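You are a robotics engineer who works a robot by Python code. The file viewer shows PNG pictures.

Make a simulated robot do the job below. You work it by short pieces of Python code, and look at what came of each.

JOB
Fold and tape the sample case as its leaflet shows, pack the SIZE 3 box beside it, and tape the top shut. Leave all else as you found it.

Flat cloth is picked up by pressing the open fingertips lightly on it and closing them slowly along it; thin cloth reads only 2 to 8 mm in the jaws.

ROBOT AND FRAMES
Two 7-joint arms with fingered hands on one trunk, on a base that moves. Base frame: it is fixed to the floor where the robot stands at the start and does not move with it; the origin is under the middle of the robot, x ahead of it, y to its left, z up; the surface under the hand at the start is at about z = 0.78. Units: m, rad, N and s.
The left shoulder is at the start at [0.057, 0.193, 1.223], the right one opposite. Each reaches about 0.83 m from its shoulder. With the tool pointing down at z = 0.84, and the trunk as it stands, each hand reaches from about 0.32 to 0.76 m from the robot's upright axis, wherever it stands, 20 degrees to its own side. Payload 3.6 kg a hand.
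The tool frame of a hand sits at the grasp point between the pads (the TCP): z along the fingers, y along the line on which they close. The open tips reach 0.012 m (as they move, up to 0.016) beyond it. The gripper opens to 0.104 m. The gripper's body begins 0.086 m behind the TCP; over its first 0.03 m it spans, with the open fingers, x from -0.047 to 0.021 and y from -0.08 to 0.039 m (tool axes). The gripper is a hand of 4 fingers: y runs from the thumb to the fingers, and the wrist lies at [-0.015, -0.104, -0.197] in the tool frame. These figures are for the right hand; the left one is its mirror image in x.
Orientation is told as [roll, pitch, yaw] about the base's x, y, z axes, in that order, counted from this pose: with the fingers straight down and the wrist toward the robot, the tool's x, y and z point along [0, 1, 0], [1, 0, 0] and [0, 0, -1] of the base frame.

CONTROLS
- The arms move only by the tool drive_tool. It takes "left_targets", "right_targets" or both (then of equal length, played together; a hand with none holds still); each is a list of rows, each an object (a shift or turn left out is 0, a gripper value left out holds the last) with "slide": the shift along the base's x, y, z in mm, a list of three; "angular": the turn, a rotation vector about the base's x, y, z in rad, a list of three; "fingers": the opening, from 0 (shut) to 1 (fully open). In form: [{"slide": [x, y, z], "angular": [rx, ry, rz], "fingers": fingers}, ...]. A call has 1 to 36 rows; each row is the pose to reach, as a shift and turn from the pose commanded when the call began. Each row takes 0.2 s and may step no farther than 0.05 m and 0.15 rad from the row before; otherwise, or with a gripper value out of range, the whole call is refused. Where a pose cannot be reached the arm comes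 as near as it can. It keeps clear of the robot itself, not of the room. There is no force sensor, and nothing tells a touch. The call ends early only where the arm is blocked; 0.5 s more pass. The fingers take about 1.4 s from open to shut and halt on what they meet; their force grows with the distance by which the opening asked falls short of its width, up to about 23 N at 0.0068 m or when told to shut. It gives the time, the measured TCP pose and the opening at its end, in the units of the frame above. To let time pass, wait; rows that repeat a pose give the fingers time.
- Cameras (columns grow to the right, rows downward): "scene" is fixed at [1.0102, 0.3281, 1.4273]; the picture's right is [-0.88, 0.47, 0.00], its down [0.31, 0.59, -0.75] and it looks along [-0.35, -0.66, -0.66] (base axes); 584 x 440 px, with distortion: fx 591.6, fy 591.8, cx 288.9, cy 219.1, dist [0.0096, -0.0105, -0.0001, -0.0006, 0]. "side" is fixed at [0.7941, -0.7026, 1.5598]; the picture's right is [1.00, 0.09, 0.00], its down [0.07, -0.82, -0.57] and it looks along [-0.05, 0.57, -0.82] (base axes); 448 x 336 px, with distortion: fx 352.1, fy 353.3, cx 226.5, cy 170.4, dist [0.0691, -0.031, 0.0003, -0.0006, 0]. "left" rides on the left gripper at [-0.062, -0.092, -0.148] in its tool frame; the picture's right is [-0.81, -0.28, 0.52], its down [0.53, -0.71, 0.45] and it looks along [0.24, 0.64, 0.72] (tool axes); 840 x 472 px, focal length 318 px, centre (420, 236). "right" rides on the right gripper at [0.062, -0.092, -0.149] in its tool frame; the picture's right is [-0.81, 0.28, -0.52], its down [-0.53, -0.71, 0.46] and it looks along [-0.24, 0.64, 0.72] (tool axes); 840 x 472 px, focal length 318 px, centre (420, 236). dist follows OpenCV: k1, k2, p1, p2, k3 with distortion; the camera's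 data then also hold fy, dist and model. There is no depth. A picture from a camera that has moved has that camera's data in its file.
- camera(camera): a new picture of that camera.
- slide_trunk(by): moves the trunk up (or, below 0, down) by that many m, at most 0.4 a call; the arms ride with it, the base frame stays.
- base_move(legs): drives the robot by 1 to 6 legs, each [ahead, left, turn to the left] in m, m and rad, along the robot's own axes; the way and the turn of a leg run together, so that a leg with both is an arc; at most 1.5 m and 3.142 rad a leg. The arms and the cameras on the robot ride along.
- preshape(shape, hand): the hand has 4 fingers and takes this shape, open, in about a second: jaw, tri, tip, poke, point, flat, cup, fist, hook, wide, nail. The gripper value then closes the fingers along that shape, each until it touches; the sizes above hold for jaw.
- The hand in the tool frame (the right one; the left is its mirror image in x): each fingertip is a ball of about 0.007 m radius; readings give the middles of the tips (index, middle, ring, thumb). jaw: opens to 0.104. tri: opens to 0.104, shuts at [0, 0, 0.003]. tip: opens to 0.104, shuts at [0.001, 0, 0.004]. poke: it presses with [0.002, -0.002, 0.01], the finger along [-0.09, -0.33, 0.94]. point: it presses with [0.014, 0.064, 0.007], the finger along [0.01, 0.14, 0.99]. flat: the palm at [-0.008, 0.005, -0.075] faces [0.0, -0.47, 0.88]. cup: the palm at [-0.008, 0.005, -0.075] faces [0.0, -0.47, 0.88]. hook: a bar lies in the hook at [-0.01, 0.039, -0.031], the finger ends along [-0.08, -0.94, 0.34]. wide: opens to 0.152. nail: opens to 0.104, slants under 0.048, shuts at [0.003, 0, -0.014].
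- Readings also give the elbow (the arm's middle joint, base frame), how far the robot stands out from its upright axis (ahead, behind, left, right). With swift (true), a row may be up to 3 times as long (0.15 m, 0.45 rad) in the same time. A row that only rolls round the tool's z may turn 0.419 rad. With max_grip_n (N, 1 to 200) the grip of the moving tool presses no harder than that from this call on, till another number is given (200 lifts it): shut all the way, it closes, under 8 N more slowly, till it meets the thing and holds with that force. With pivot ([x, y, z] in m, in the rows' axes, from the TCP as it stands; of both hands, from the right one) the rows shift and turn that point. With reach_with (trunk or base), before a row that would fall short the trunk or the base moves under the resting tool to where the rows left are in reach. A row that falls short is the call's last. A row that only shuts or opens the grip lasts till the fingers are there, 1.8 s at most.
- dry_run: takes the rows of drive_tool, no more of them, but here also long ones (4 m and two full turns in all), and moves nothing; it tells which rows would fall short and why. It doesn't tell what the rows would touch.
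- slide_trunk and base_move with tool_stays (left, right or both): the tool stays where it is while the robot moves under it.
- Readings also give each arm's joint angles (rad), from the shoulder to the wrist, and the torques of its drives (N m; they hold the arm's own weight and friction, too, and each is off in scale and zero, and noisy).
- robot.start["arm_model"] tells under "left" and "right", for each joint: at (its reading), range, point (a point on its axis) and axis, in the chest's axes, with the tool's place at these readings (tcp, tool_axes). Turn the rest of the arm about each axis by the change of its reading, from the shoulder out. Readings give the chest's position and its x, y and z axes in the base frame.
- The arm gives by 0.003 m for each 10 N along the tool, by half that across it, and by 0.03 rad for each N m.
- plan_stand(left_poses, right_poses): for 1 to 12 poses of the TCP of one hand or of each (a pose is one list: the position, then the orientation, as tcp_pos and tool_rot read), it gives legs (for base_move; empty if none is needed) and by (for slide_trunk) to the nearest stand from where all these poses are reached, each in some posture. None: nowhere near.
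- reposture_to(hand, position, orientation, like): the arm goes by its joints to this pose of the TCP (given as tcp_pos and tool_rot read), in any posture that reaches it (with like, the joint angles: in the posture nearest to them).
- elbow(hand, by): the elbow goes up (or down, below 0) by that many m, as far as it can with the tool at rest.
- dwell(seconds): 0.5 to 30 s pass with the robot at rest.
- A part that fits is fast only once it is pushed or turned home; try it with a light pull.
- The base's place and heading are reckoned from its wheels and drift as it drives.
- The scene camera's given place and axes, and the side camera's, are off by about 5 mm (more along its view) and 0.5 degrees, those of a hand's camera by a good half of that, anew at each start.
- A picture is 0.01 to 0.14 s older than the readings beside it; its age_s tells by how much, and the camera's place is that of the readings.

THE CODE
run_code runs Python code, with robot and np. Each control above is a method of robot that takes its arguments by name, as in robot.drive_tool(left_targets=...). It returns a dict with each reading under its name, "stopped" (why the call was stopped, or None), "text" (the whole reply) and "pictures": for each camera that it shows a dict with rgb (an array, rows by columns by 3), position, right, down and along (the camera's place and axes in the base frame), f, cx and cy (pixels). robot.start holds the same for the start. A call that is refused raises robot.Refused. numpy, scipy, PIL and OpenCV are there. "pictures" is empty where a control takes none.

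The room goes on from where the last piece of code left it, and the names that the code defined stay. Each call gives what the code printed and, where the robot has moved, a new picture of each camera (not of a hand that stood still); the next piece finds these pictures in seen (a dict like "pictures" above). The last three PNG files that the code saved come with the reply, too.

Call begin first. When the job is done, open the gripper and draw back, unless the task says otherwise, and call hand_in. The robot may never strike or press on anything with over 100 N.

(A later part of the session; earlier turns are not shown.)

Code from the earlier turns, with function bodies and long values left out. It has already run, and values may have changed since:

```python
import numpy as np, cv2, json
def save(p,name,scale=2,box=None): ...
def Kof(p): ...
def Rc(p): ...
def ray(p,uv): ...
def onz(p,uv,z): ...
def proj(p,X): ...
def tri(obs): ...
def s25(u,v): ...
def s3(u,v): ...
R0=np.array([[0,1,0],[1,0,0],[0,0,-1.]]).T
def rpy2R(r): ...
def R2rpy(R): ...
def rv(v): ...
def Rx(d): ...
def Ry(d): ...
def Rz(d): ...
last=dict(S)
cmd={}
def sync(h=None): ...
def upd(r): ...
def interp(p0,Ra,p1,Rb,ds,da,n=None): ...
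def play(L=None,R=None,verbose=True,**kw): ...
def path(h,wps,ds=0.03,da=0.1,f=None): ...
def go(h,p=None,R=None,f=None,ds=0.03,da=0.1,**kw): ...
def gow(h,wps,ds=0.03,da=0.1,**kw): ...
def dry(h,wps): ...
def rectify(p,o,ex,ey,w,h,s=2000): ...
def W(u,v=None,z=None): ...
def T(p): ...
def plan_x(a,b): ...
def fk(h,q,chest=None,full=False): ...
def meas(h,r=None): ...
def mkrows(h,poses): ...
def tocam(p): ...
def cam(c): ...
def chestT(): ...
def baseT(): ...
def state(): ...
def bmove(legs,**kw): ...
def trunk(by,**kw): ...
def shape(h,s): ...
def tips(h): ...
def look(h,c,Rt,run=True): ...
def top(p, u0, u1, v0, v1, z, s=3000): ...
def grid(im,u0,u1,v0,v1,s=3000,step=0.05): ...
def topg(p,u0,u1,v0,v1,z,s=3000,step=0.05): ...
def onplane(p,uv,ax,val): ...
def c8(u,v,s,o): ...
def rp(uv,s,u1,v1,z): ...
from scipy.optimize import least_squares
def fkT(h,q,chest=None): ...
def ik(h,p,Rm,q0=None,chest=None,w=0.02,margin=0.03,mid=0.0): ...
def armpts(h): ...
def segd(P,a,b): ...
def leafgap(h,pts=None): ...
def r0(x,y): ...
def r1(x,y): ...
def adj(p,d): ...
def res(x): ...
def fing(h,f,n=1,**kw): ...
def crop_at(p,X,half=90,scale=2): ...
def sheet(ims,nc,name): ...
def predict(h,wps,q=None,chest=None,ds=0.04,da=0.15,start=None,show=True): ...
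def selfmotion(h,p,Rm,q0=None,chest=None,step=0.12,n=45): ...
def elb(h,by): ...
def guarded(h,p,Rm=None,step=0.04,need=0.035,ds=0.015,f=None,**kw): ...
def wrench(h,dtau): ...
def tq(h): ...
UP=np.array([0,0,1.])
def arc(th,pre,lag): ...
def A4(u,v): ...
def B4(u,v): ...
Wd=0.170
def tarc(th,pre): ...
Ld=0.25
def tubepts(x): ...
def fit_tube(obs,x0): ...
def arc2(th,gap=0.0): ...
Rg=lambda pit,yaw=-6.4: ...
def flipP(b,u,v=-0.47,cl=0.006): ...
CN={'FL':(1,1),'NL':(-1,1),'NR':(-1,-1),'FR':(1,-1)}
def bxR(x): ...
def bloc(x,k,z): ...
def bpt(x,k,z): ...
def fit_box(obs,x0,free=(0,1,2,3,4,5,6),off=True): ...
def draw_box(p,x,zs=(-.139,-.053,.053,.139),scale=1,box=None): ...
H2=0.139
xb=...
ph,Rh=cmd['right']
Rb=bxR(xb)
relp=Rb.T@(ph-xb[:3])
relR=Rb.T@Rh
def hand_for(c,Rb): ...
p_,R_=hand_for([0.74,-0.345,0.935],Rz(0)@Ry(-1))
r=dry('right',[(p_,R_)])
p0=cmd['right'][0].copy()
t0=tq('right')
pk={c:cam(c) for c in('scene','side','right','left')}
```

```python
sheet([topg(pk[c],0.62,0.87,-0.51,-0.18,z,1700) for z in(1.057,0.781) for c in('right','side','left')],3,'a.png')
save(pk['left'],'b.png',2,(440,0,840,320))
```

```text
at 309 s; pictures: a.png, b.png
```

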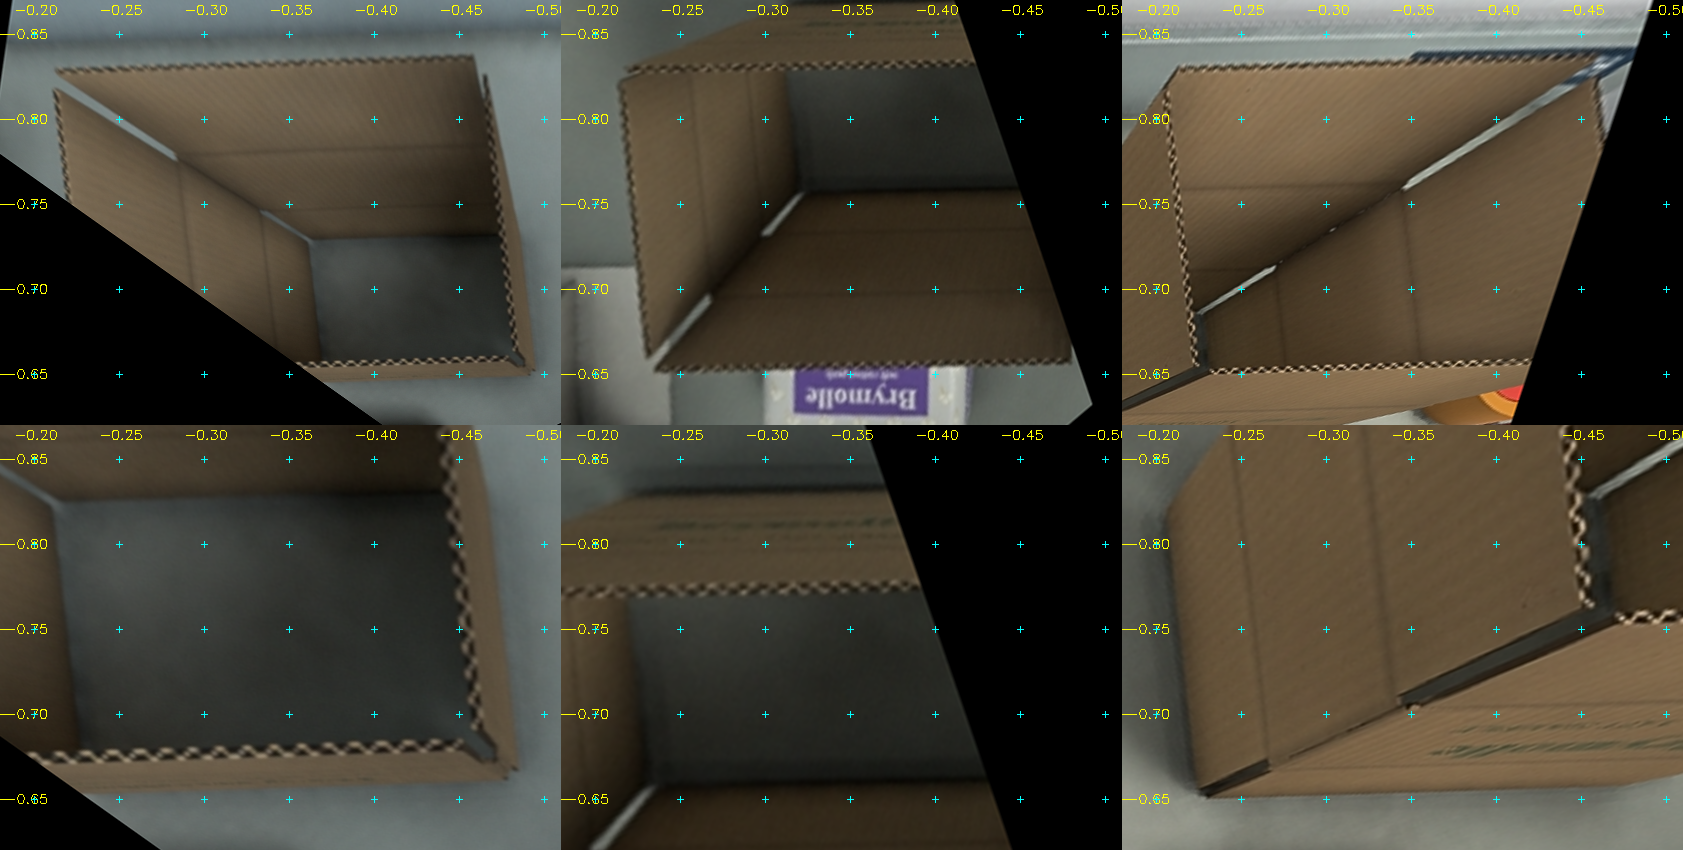

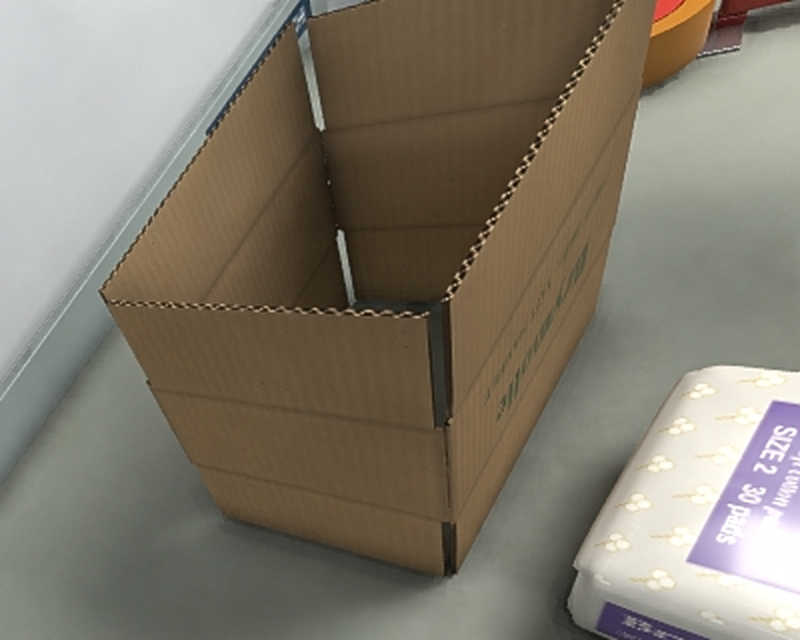

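```python
HL=np.array([0.740,-0.220,0.970]); HR=np.array([0.748,-0.474,0.970]); inL=np.array([0.07,-0.9975,0]); inR=-inL
def flap_pt(H,inw,al,r=0.066,gap=0.0):
    a=np.radians(al); return H+r*(np.sin(a)*inw+np.cos(a)*UP)+(0.009+gap)*(-np.cos(a)*inw+np.sin(a)*UP)
RFL=Rz(-72)@Ry(20)@R0; RFR=Rz(76)@Ry(20)@R0
shape('left','flat'); shape('right','flat')
play(L=[(*cmd['left'],0.5)]*3,R=[(*cmd['right'],0.5)]*3,verbose=False)
tl_=np.array(last['left_fingertips'])[1]; tr_=np.array(last['right_fingertips'])[1]; print(tl_,tr_)
wl=[(flap_pt(HL,inL,0,gap=0.05)+UP*0.07-RFL@tl_,RFL),(flap_pt(HL,inL,0,gap=0.015)-RFL@tl_,RFL)]
wr=[(flap_pt(HR,inR,0,gap=0.06)+UP*0.07-RFR@tr_,RFR),(flap_pt(HR,inR,0,gap=0.015)-RFR@tr_,RFR)]
predict('left',wl+[(flap_pt(HL,inL,120)-RFL@tl_,RFL)]); predict('right',wr+[(flap_pt(HR,inR,120)-RFR@tr_,RFR)])
print(tips('right'))
gow('right',[([0.72,-0.62,1.18],None)]+wr); gow('left',wl); state(); print(leafgap('left'))
```

```text
[ 0.0108  0.1063 -0.0198] [-0.0103  0.1065 -0.0187]
left [ 0.6926 -0.063   1.1238] err 0.000 q [ 2.46  1.   -1.91  1.56  2.03 -1.44 -0.73] el [0.44 0.09 1.31] wr [ 0.7  -0.03  1.34] leaf [0.227 0.22  0.109 0.228]
left [ 0.6951 -0.098   1.0538] err 0.000 q [ 2.35  0.97 -1.96  1.66  1.96 -1.25 -0.65] el [0.45 0.09 1.29] wr [ 0.7  -0.06  1.27] leaf [0.204 0.18  0.09  0.163]
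left [ 0.7011 -0.1834  0.9625] err 0.000 q [ 2.17  0.76 -2.02  1.68  1.83 -0.99 -0.45] el [0.5  0.04 1.27] wr [ 0.71 -0.15  1.18] leaf [0.164 0.126 0.092 0.096]
right [ 0.7171 -0.6436  1.1249] err 0.000 q [ 1.85  0.89 -1.    1.41  1.64 -1.84 -0.78] el [ 0.48 -0.77  1.22] wr [ 0.72 -0.68  1.35] leaf [0.479 0.526 0.442 0.465]
right [ 0.7139 -0.5988  1.0549] err 0.000 q [ 1.7   0.87 -1.03  1.55  1.59 -1.67 -0.68] el [ 0.48 -0.76  1.19] wr [ 0.72 -0.63  1.28] leaf [0.479 0.525 0.455 0.508]
right [ 0.7079 -0.5133  0.9636] err 0.000 q [ 1.56  0.74 -1.13  1.63  1.43 -1.49 -0.52] el [ 0.5  -0.73  1.14] wr [ 0.72 -0.55  1.18] leaf [0.479 0.416 0.379 0.401]
[[ 0.8339 -0.5215  1.1957]
 [ 0.848  -0.5418  1.1894]
 [ 0.8429 -0.5663  1.1936]
 [ 0.7905 -0.5     1.2173]]
right at [ 0.7144 -0.598   1.0537] err mm [ 0.5  0.8 -1.2] deg [-0.1 -0.1 -0.1] op 0.0963
left at [ 0.6958 -0.0963  1.0532] err mm [ 0.7  1.6 -0.6] deg [ 0.2 -0.2  0.1] op 0.0
left [ 0.6958 -0.0963  1.0532] [  0.3  20.2 -71.8] op 0.0 flat q [ 2.3   0.97 -1.93  1.65  1.93 -1.25 -0.65] el [0.45 0.08 1.29]
right [ 0.7141 -0.5979  1.0533] [-0.1 19.9 76. ] op 0.0963 flat q [ 1.69  0.87 -1.04  1.54  1.58 -1.66 -0.69] el [ 0.48 -0.76  1.19]
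t 323.2 base [ 0.2077 -0.3516  0.0006] chest [ 0.2432 -0.3491  1.241 ] bow 21.7 trunk [-0.457, 0.079]
[0.202 0.179 0.091 0.162]
at 323 s; pictures: scene, right, left, side
```

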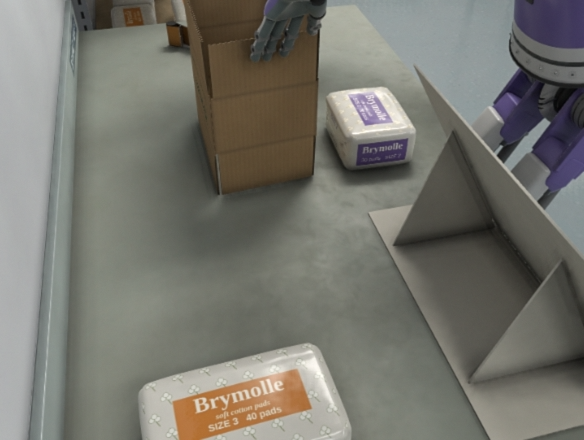

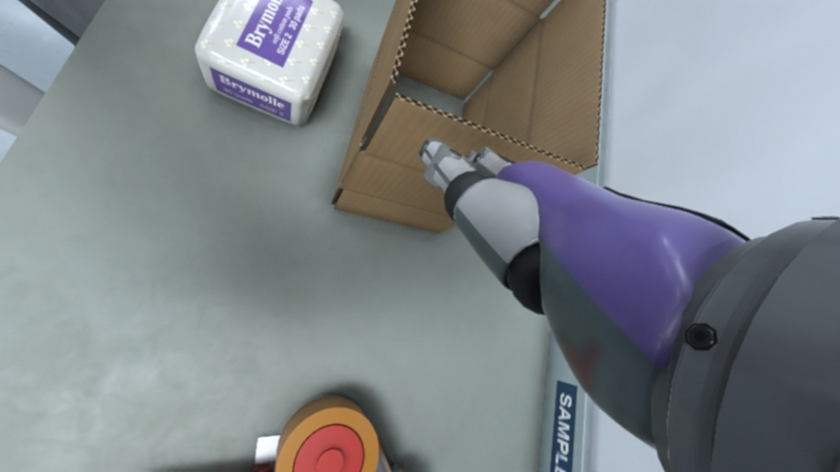

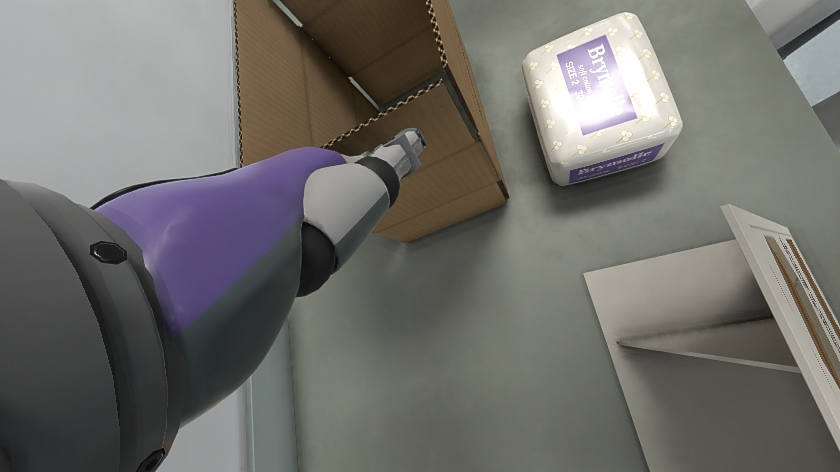

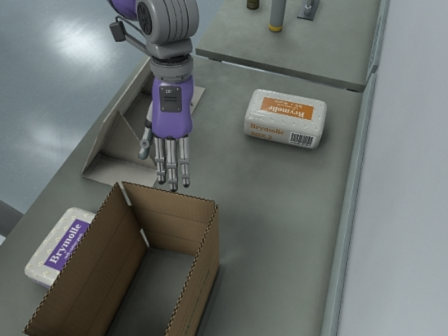

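```python
def fold2(als,gap=0.0,r=0.066):
    return play(L=[(flap_pt(HL,inL,a,r,gap)-RFL@tl_,RFL) for a in als],R=[(flap_pt(HR,inR,a,r,gap)-RFR@tr_,RFR) for a in als],verbose=False)
ims=[]
fold2([0],0.007); 
for als in [range(0,46,9),range(54,91,6),range(95,116,5)]:
    fold2(list(als)); ims.append(cam('side')['rgb'][116:,:280]); ims.append(cam('scene')['rgb'][:220,120:400])
    print(als[-1],[((meas(h)[0]-cmd[h][0])*1000).round(1) for h in cmd])
sheet(ims,6,'a.png')
```

```text
45 [array([-0.5,  1.9, -1. ]), array([0.6, 0.1, 3.1])]
90 [array([-1. ,  2.2,  0.4]), array([1.2, 1.2, 2.5])]
115 [array([-1.6, -1.6,  1.3]), array([1.4, 2.1, 3.2])]
at 329 s; pictures: scene, right, left, side, a.png
```

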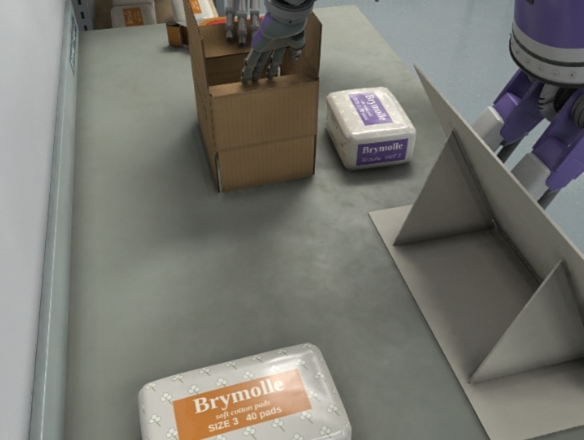

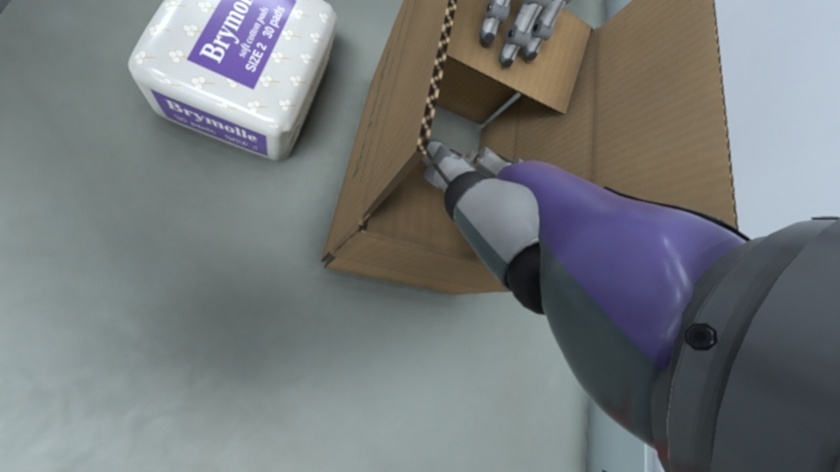

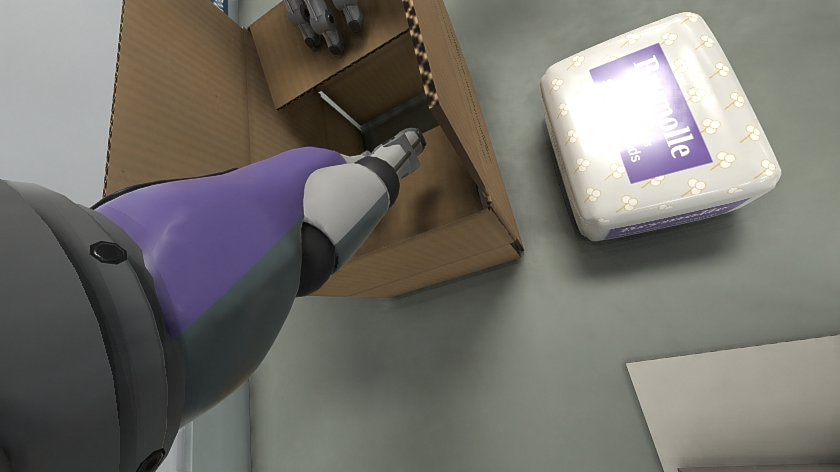

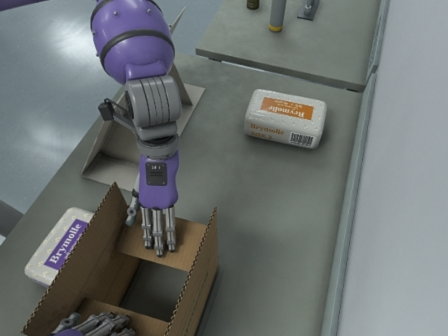

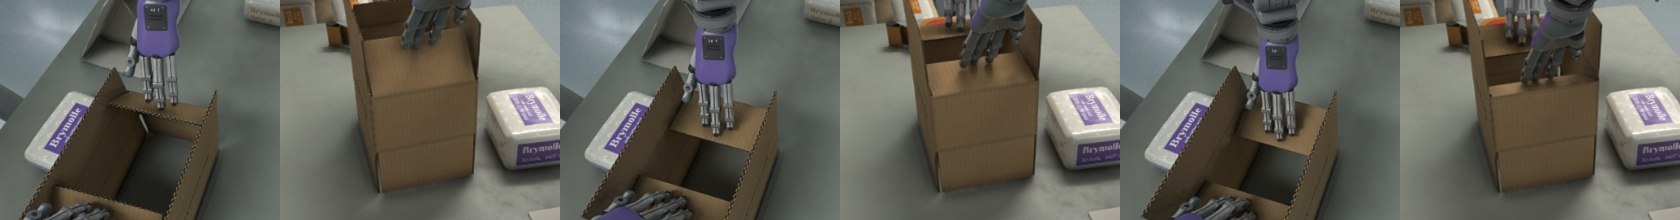

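```python
fold2([108,100,92,84,76]); fold2([76],0.02); fold2([70],0.05)
pk={c:cam(c) for c in('scene','side','right','left')}
save(pk['left'],'a.png',2.5,(180,0,560,320)); save(pk['side'],'b.png',4,(20,160,240,336))
```

```text
at 333 s; pictures: scene, right, left, side, a.png, b.png
```

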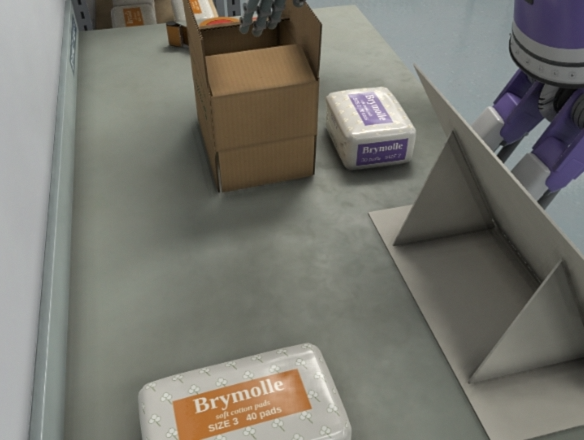

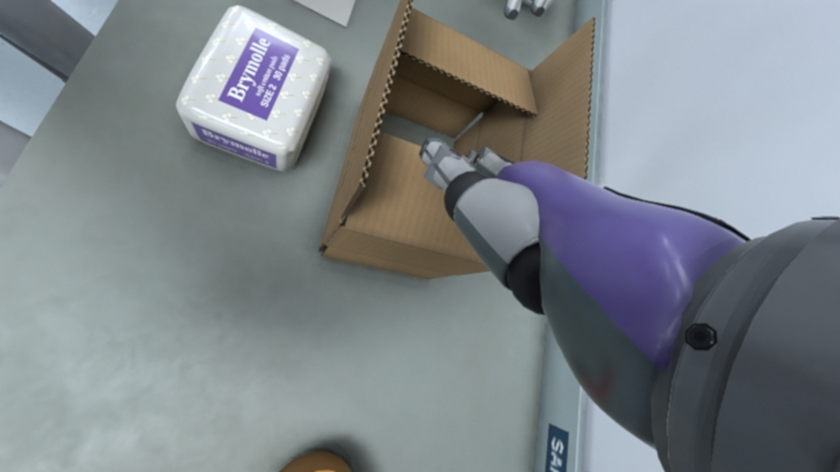

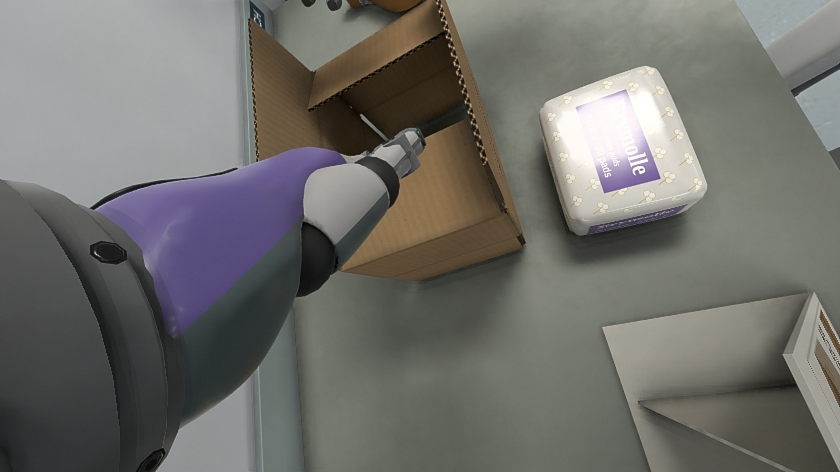

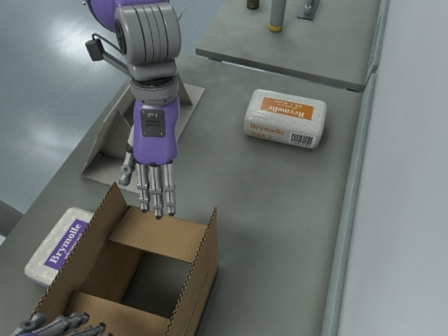

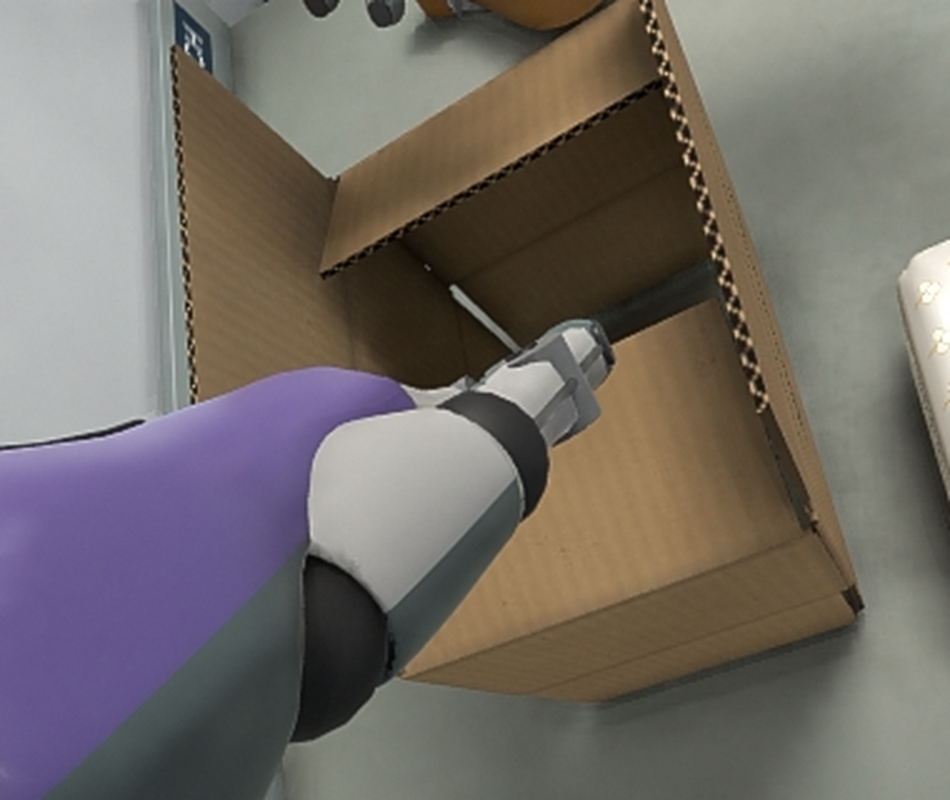

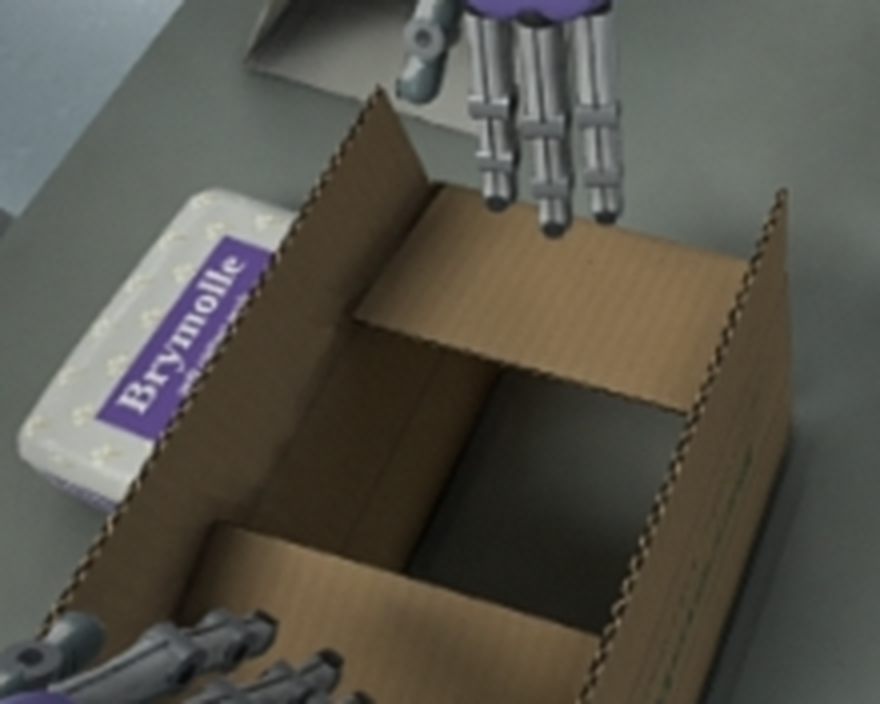

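```python
La=lambda u,v:c8(u,v,2.5,(180,0)); Sb=lambda u,v:c8(u,v,4,(20,160))
print('L minor near',tri([(pk['left'],La(715,300)),(pk['side'],Sb(355,318)),(pk['scene'],(298,44))]))
print('L minor far',tri([(pk['right'],(537,115)),(pk['scene'],(205,55))]))
print('L hinge near',tri([(pk['left'],La(810,533)),(pk['side'],Sb(445,185)),(pk['scene'],(317,81))]))
print('L hinge far',tri([(pk['left'],La(403,676)),(pk['right'],(529,70)),(pk['scene'],(211,97))]))
print('R minor near',tri([(pk['right'],(382,132)),(pk['side'],Sb(216,521))]))
print('R minor far ray',onplane(pk['left'],La(322,275),0,0.828),onplane(pk['left'],La(338,178),0,0.83))
sheet([topg(pk[c],0.62,0.87,-0.51,-0.18,z,1700) for z in(0.974,1.057) for c in('right','side','left')],3,'a.png')
```

```text
L minor near (array([ 0.6648, -0.3113,  0.9926]), [0.0023, 0.0019, 0.0034])
L minor far (array([ 0.825 , -0.298 ,  0.9983]), [0.0028, 0.0028])
L hinge near (array([ 0.6551, -0.229 ,  0.967 ]), [0.0024, 0.0009, 0.0021])
L hinge far (array([ 0.8253, -0.2134,  0.9706]), [0.0027, 0.0024, 0.0008])
R minor near (array([ 0.6694, -0.4086,  1.0162]), [0.0019, 0.0019])
R minor far ray [ 0.828  -0.3953  0.9926] [ 0.83   -0.4659  0.9722]
at 333 s; pictures: a.png
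```

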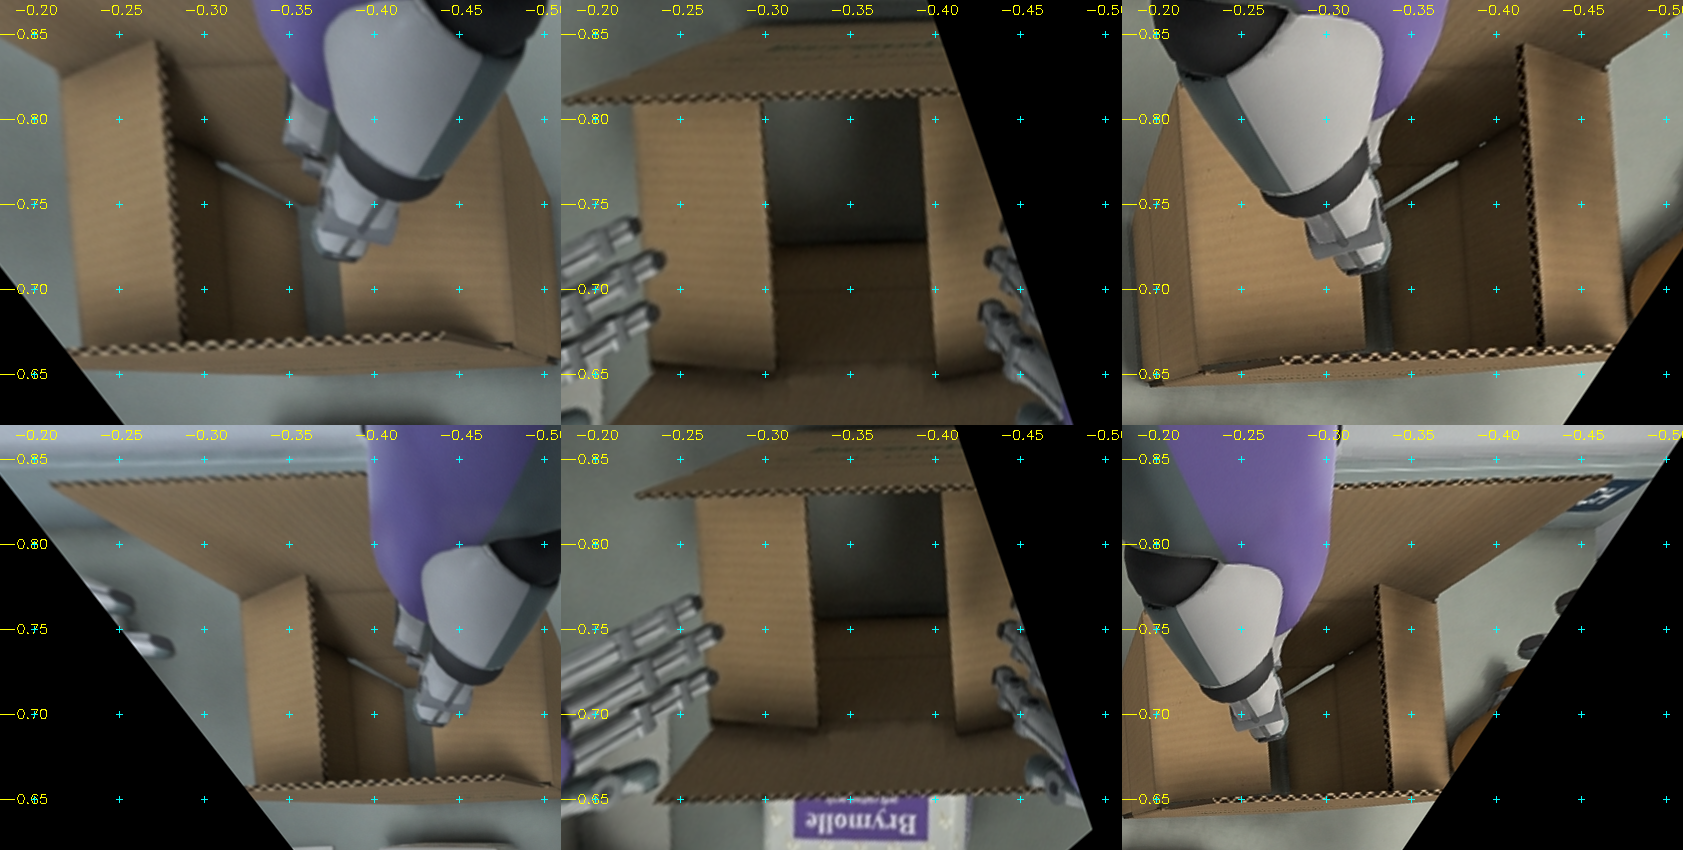

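```python
RFL=Rz(-76)@Ry(32)@R0; RFR=Rz(80)@Ry(32)@R0
play(L=path('left',[(flap_pt(HL,inL,72,gap=0.02)-RFL@tl_,RFL)],0.02,0.05),R=path('right',[(flap_pt(HR,inR,72,gap=0.02)-RFR@tr_,RFR)],0.02,0.05))
fold2([74,82,90,98,106,112,118,123,127,129,129])
print([((meas(h)[0]-cmd[h][0])*1000).round(1) for h in cmd]); a=cam('left')
fold2([122,114,106,98,90,82]); fold2([80],0.02); fold2([76],0.05)
pk={c:cam(c) for c in('scene','side','right','left')}
sheet([topg(pk[c],0.62,0.87,-0.51,-0.18,z,1700) for z in(0.974,) for c in('right','side','left')],3,'a.png')
```

```text
left at [ 0.7086 -0.1772  1.0563] err mm [-0.3  1.5 -1.2] deg [-0.  -0.2  0.3] op 0.0
right at [ 0.7177 -0.5168  1.0578] err mm [ 1.   0.4 -0.8] deg [0.  0.3 0.2] op 0.0963
[array([-0.1,  0.3,  0.9]), array([1.2, 0.7, 1.2])]
at 340 s; pictures: scene, right, left, side, a.png
```

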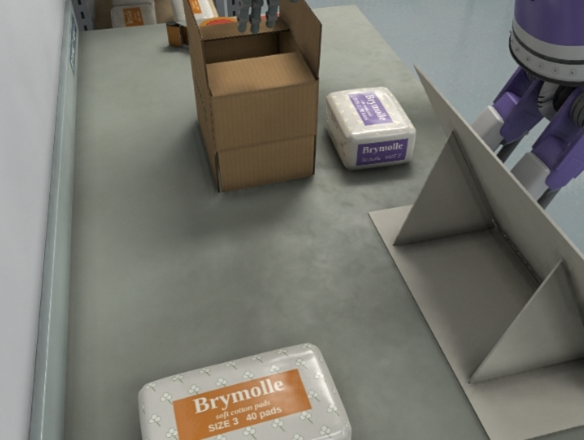

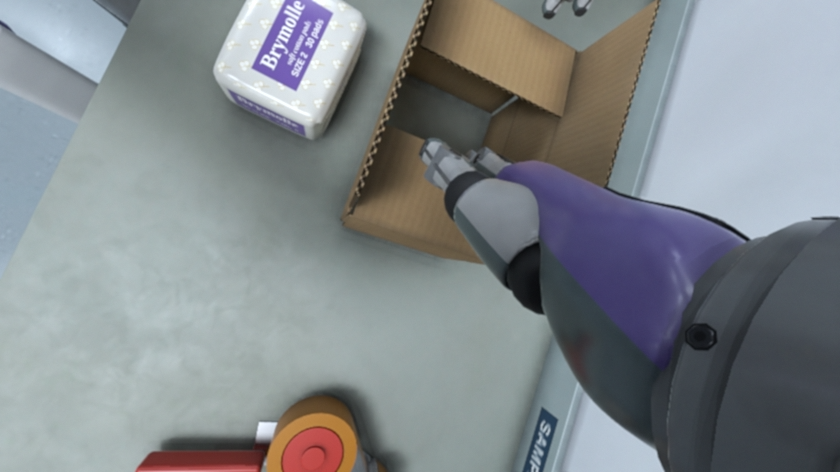

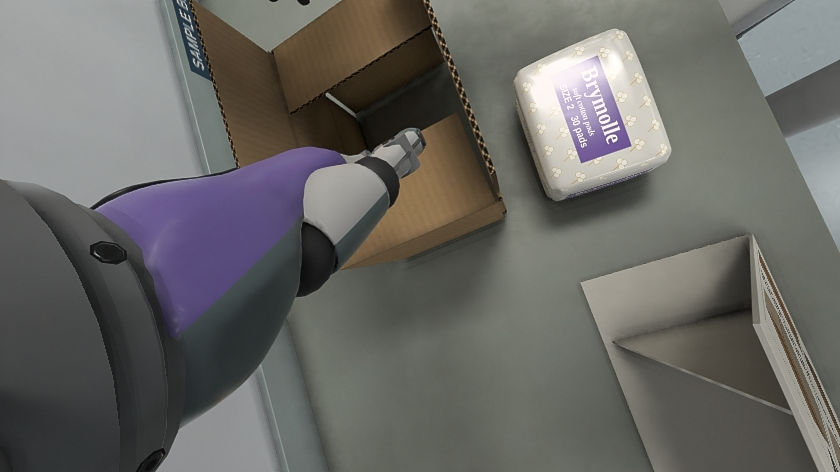

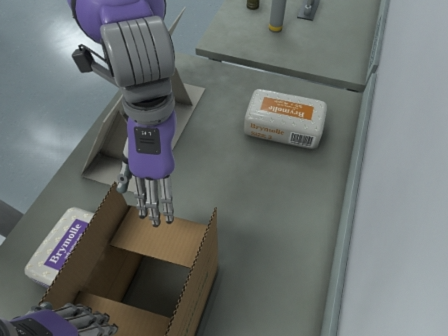

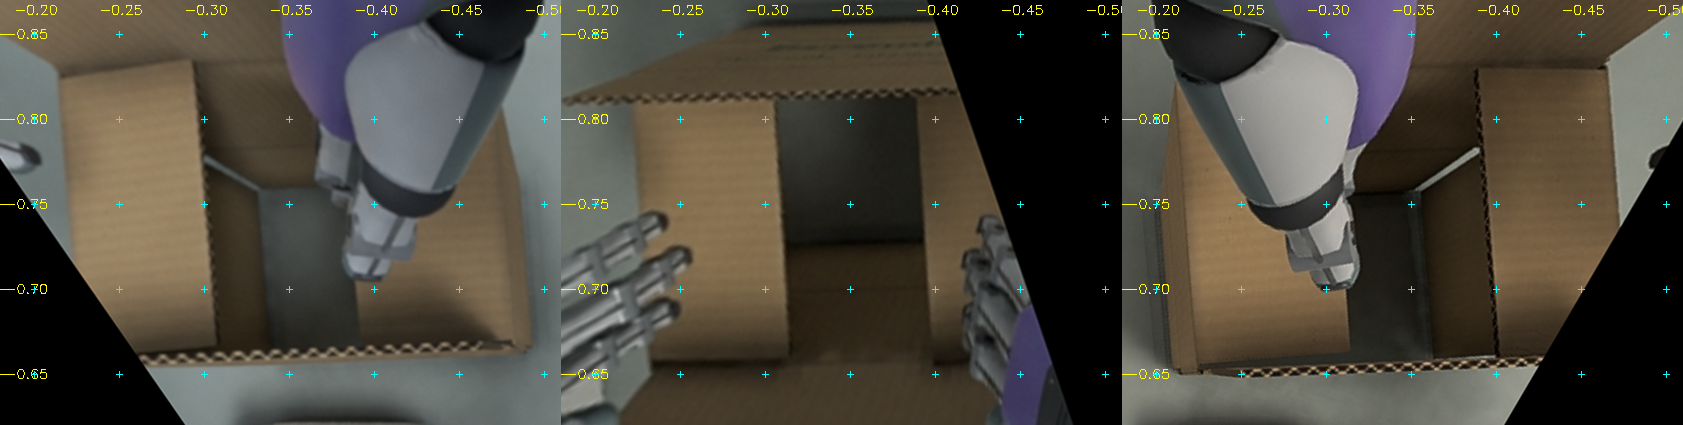

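```python
play(L=path('left',[([0.70,-0.16,1.20],Rz(-45)@Ry(5)@R0)]),R=path('right',[([0.68,-0.60,1.16],Rz(70)@Ry(10)@R0)]))
shape('left','jaw'); shape('right','jaw')
bmove([[-0.02,-0.22,0]]); state()
RG=Rz(100)@R0
predict('right',[([0.665,-0.807,0.95],RG),([0.665,-0.807,0.81],RG)])
go('right',[0.665,-0.807,0.95],RG,f=0.6)
go('left',[0.66,-0.56,1.13],Rz(-30)@Ry(0)@R0)
pk={c:cam(c) for c in('right','left')}
sheet([topg(pk[c],0.53,0.88,-0.88,-0.68,0.825,2500,0.02) for c in pk],2,'a.png'); state()
```

```text
left at [ 0.6993 -0.1591  1.2007] err mm [-0.7  0.9  0.7] deg [-0.1 -0.1  0.1] op 0.0
right at [ 0.6797 -0.5992  1.16  ] err mm [-0.3  0.8  0. ] deg [0.2 0.  0. ] op 0.0963
left [ 0.6798 -0.3781  1.1994] [  0.1   5.2 -44.9] op 0.0952 jaw q [ 2.52  0.99 -1.8   1.75  1.94 -1.21 -0.02] el [ 0.4  -0.13  1.34]
right [ 0.6617 -0.8184  1.1608] [ 0.1  9.9 70. ] op 0.0952 jaw q [ 1.78  0.98 -0.91  1.64  1.78 -1.71 -0.52] el [ 0.43 -1.    1.22]
t 347.2 base [ 0.1889 -0.5693 -0.0014] chest [ 0.2214 -0.5677  1.2445] bow 21.2 trunk [-0.465, 0.071]
right [ 0.665 -0.807  0.95 ] err 0.000 q [ 1.36  0.92 -0.97  1.44  1.85 -1.49 -1.35] el [ 0.42 -0.99  1.14] wr [ 0.7  -0.91  1.15] leaf [0.674 0.746 0.65  0.755]
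right [ 0.665 -0.807  0.81 ] err 0.000 q [ 1.19  0.78 -1.03  1.17  1.78 -1.32 -1.62] el [ 0.42 -0.96  1.08] wr [ 0.7  -0.91  1.01] leaf [0.674 0.74  0.655 0.761]
right at [ 0.6641 -0.8061  0.9495] err mm [-0.9  0.9 -0.5] deg [ 0.2 -0.1  0. ] op 0.0632
left at [ 0.6601 -0.5578  1.1289] err mm [ 0.1  2.2 -1.1] deg [-0.1 -0.1  0.1] op 0.0952
left [ 0.6601 -0.5578  1.1289] [ -0.   -0.1 -29.9] op 0.0952 jaw q [ 2.49  0.59 -1.92  2.02  1.42 -0.95  1.02] el [ 0.48 -0.22  1.37]
right [ 0.6649 -0.8054  0.9483] [-0.1  0.  99.9] op 0.0632 jaw q [ 1.35  0.92 -0.97  1.44  1.85 -1.48 -1.35] el [ 0.42 -1.    1.13]
t 351.5 base [ 0.1888 -0.5693 -0.0014] chest [ 0.2207 -0.568   1.2459] bow 21.1 trunk [-0.465, 0.071]
at 352 s; pictures: scene, right, left, side, a.png
```

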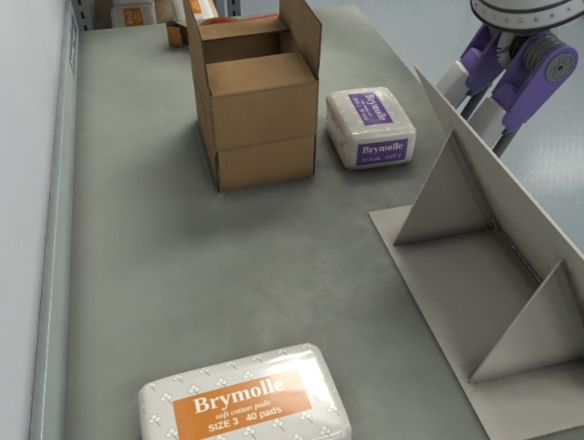

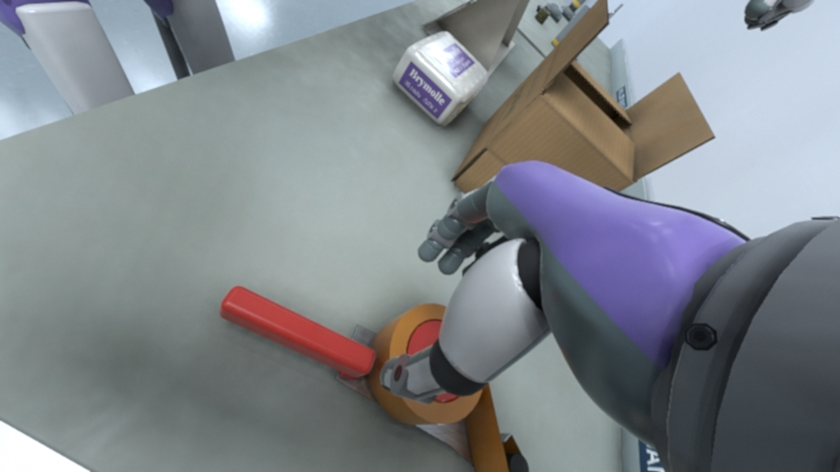

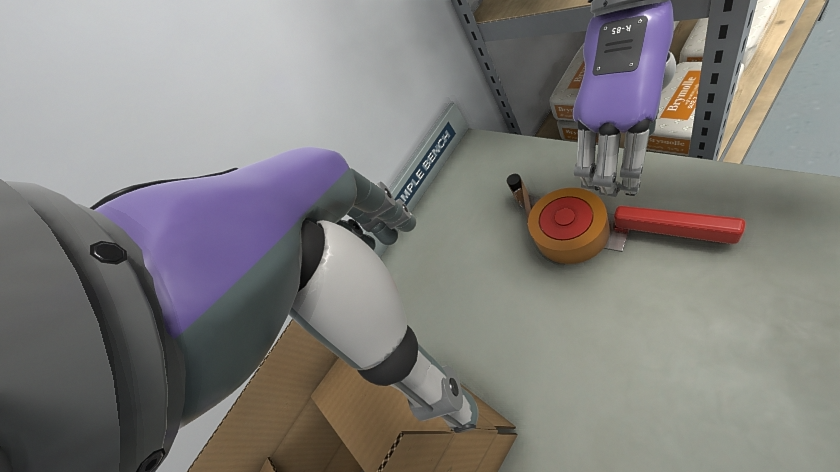

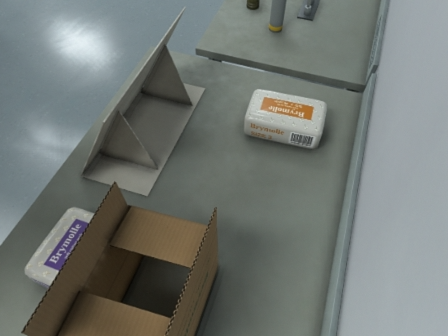

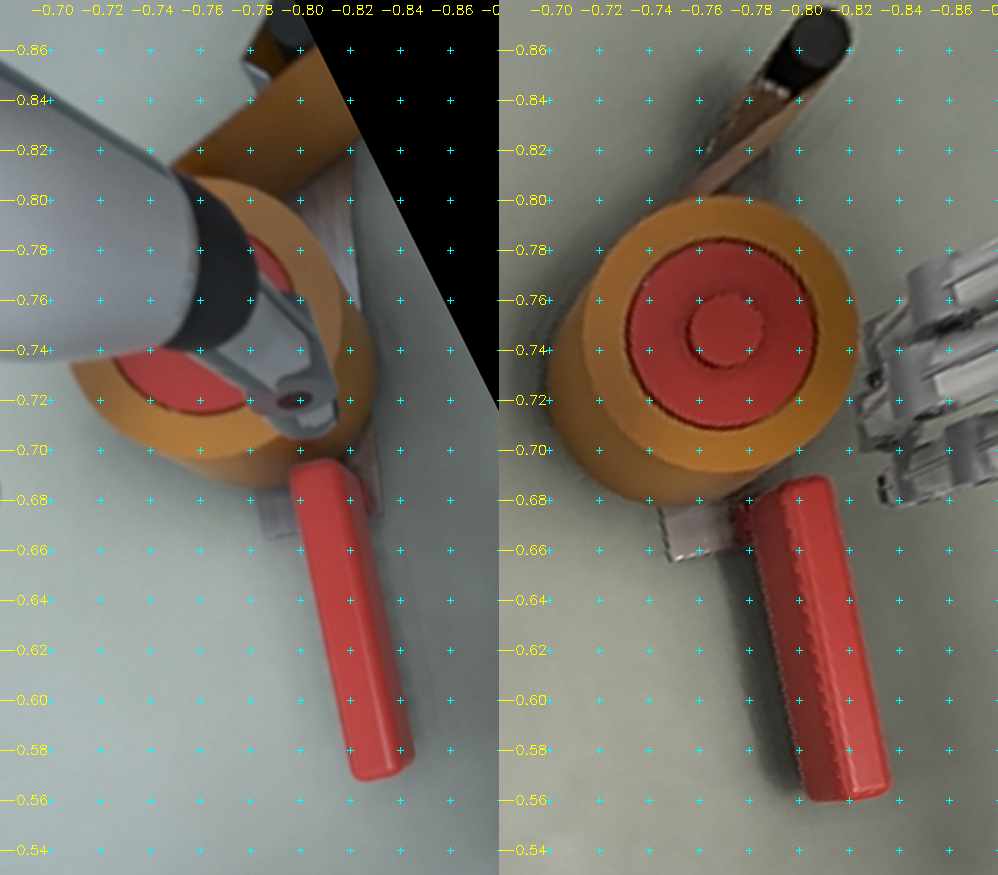

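```python
PG=np.array([0.650,-0.813,0.809])
go('right',PG+[0,0,0.06],RG,f=0.42); fing('right',0.42)
go('right',PG,RG,ds=0.01)
fing('right',0); fing('right',0); print(last['right_opening'],np.array(last['right_fingertips']),meas('right')[0])
g0=cam('left'); t0=tq('right')
go('right',PG+[0,0,0.01],RG,ds=0.004); g1=cam('left')
go('right',PG+[0,0,0.035],RG,ds=0.006); g2=cam('left'); print(wrench('right',tq('right')-t0),np.array(last['right_fingertips']))
sheet([cv2.resize(g['rgb'][110:290,490:790],None,fx=2,fy=2,interpolation=cv2.INTER_CUBIC) for g in(g0,g1,g2)],3,'a.png')
```

```text
right at [ 0.6495 -0.8133  0.868 ] err mm [-0.5 -0.3 -1. ] deg [ 0.  -0.1 -0.1] op 0.0428
right at [ 0.6508 -0.8139  0.8069] err mm [ 0.8 -0.9 -2.1] deg [-0.1 -0.  -0.1] op 0.0436
0.0177 [[ 0.0054  0.0152  0.0046]
 [-0.0112  0.0157  0.0025]
 [-0.0272  0.0165  0.0006]
 [ 0.     -0.0157  0.0031]] [ 0.6488 -0.8125  0.8082]
right at [ 0.6502 -0.8127  0.8171] err mm [ 0.2  0.3 -1.9] deg [-0.1 -0.1  0. ] op 0.017
right at [ 0.6501 -0.8129  0.8429] err mm [ 0.1  0.1 -1.1] deg [-0.1 -0.2  0. ] op 0.0167
[-1.8465 -0.9783  4.4074] [[ 0.0054  0.0152  0.0046]
 [-0.0105  0.0153  0.0031]
 [-0.0281  0.0157  0.0003]
 [ 0.0002 -0.0165  0.0029]]
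at 363 s; pictures: scene, right, side, a.png
```

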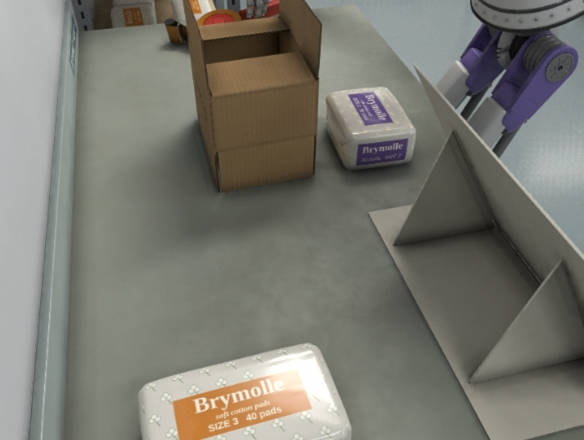

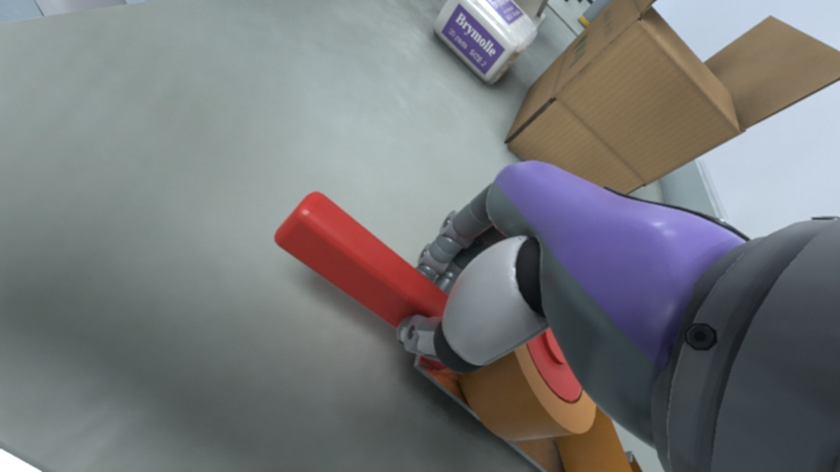

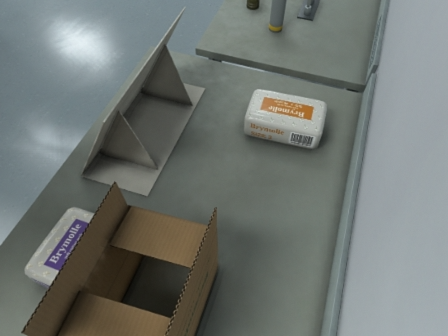

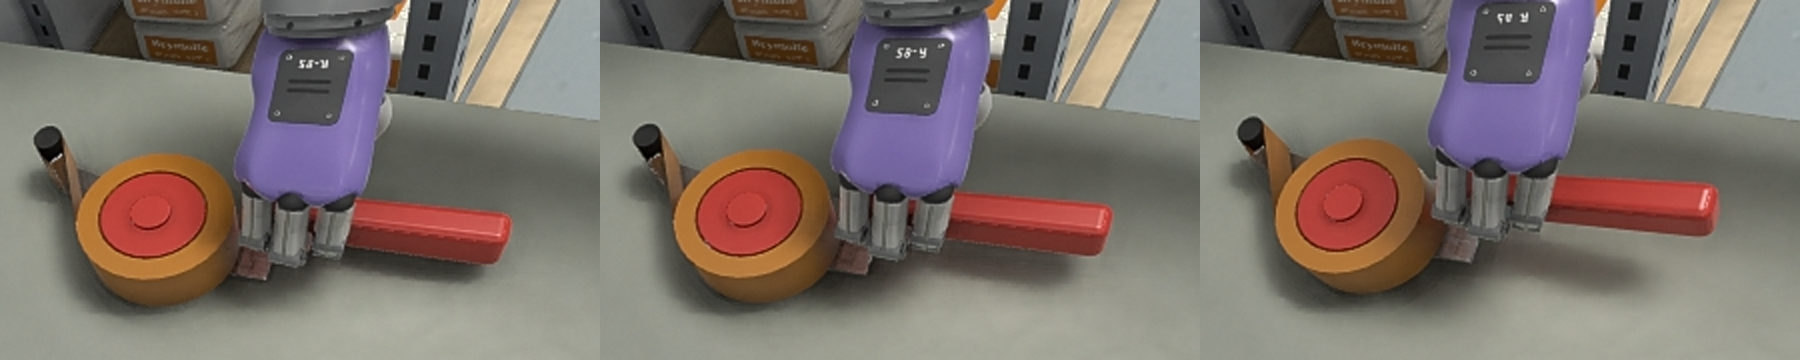

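```python
go('right',PG+[0,0,0.001],RG,ds=0.005)
fing('right',0.3); fing('right',0.42)
go('right',PG+[0,0,0.14],RG)
shape('right','wide')
pk={c:cam(c) for c in('right','left')}
sheet([topg(pk[c],0.53,0.88,-0.88,-0.68,0.835,2500,0.02) for c in pk],2,'a.png')
```

```text
right at [ 0.6492 -0.8128  0.8133] err mm [-0.8  0.2  3.3] deg [ 0.4 -0.3 -0.1] op 0.0166
right at [ 0.6483 -0.8132  0.9494] err mm [-1.7 -0.2  0.4] deg [ 0.1 -0.2 -0.1] op 0.0416
at 372 s; pictures: scene, right, side, a.png
```

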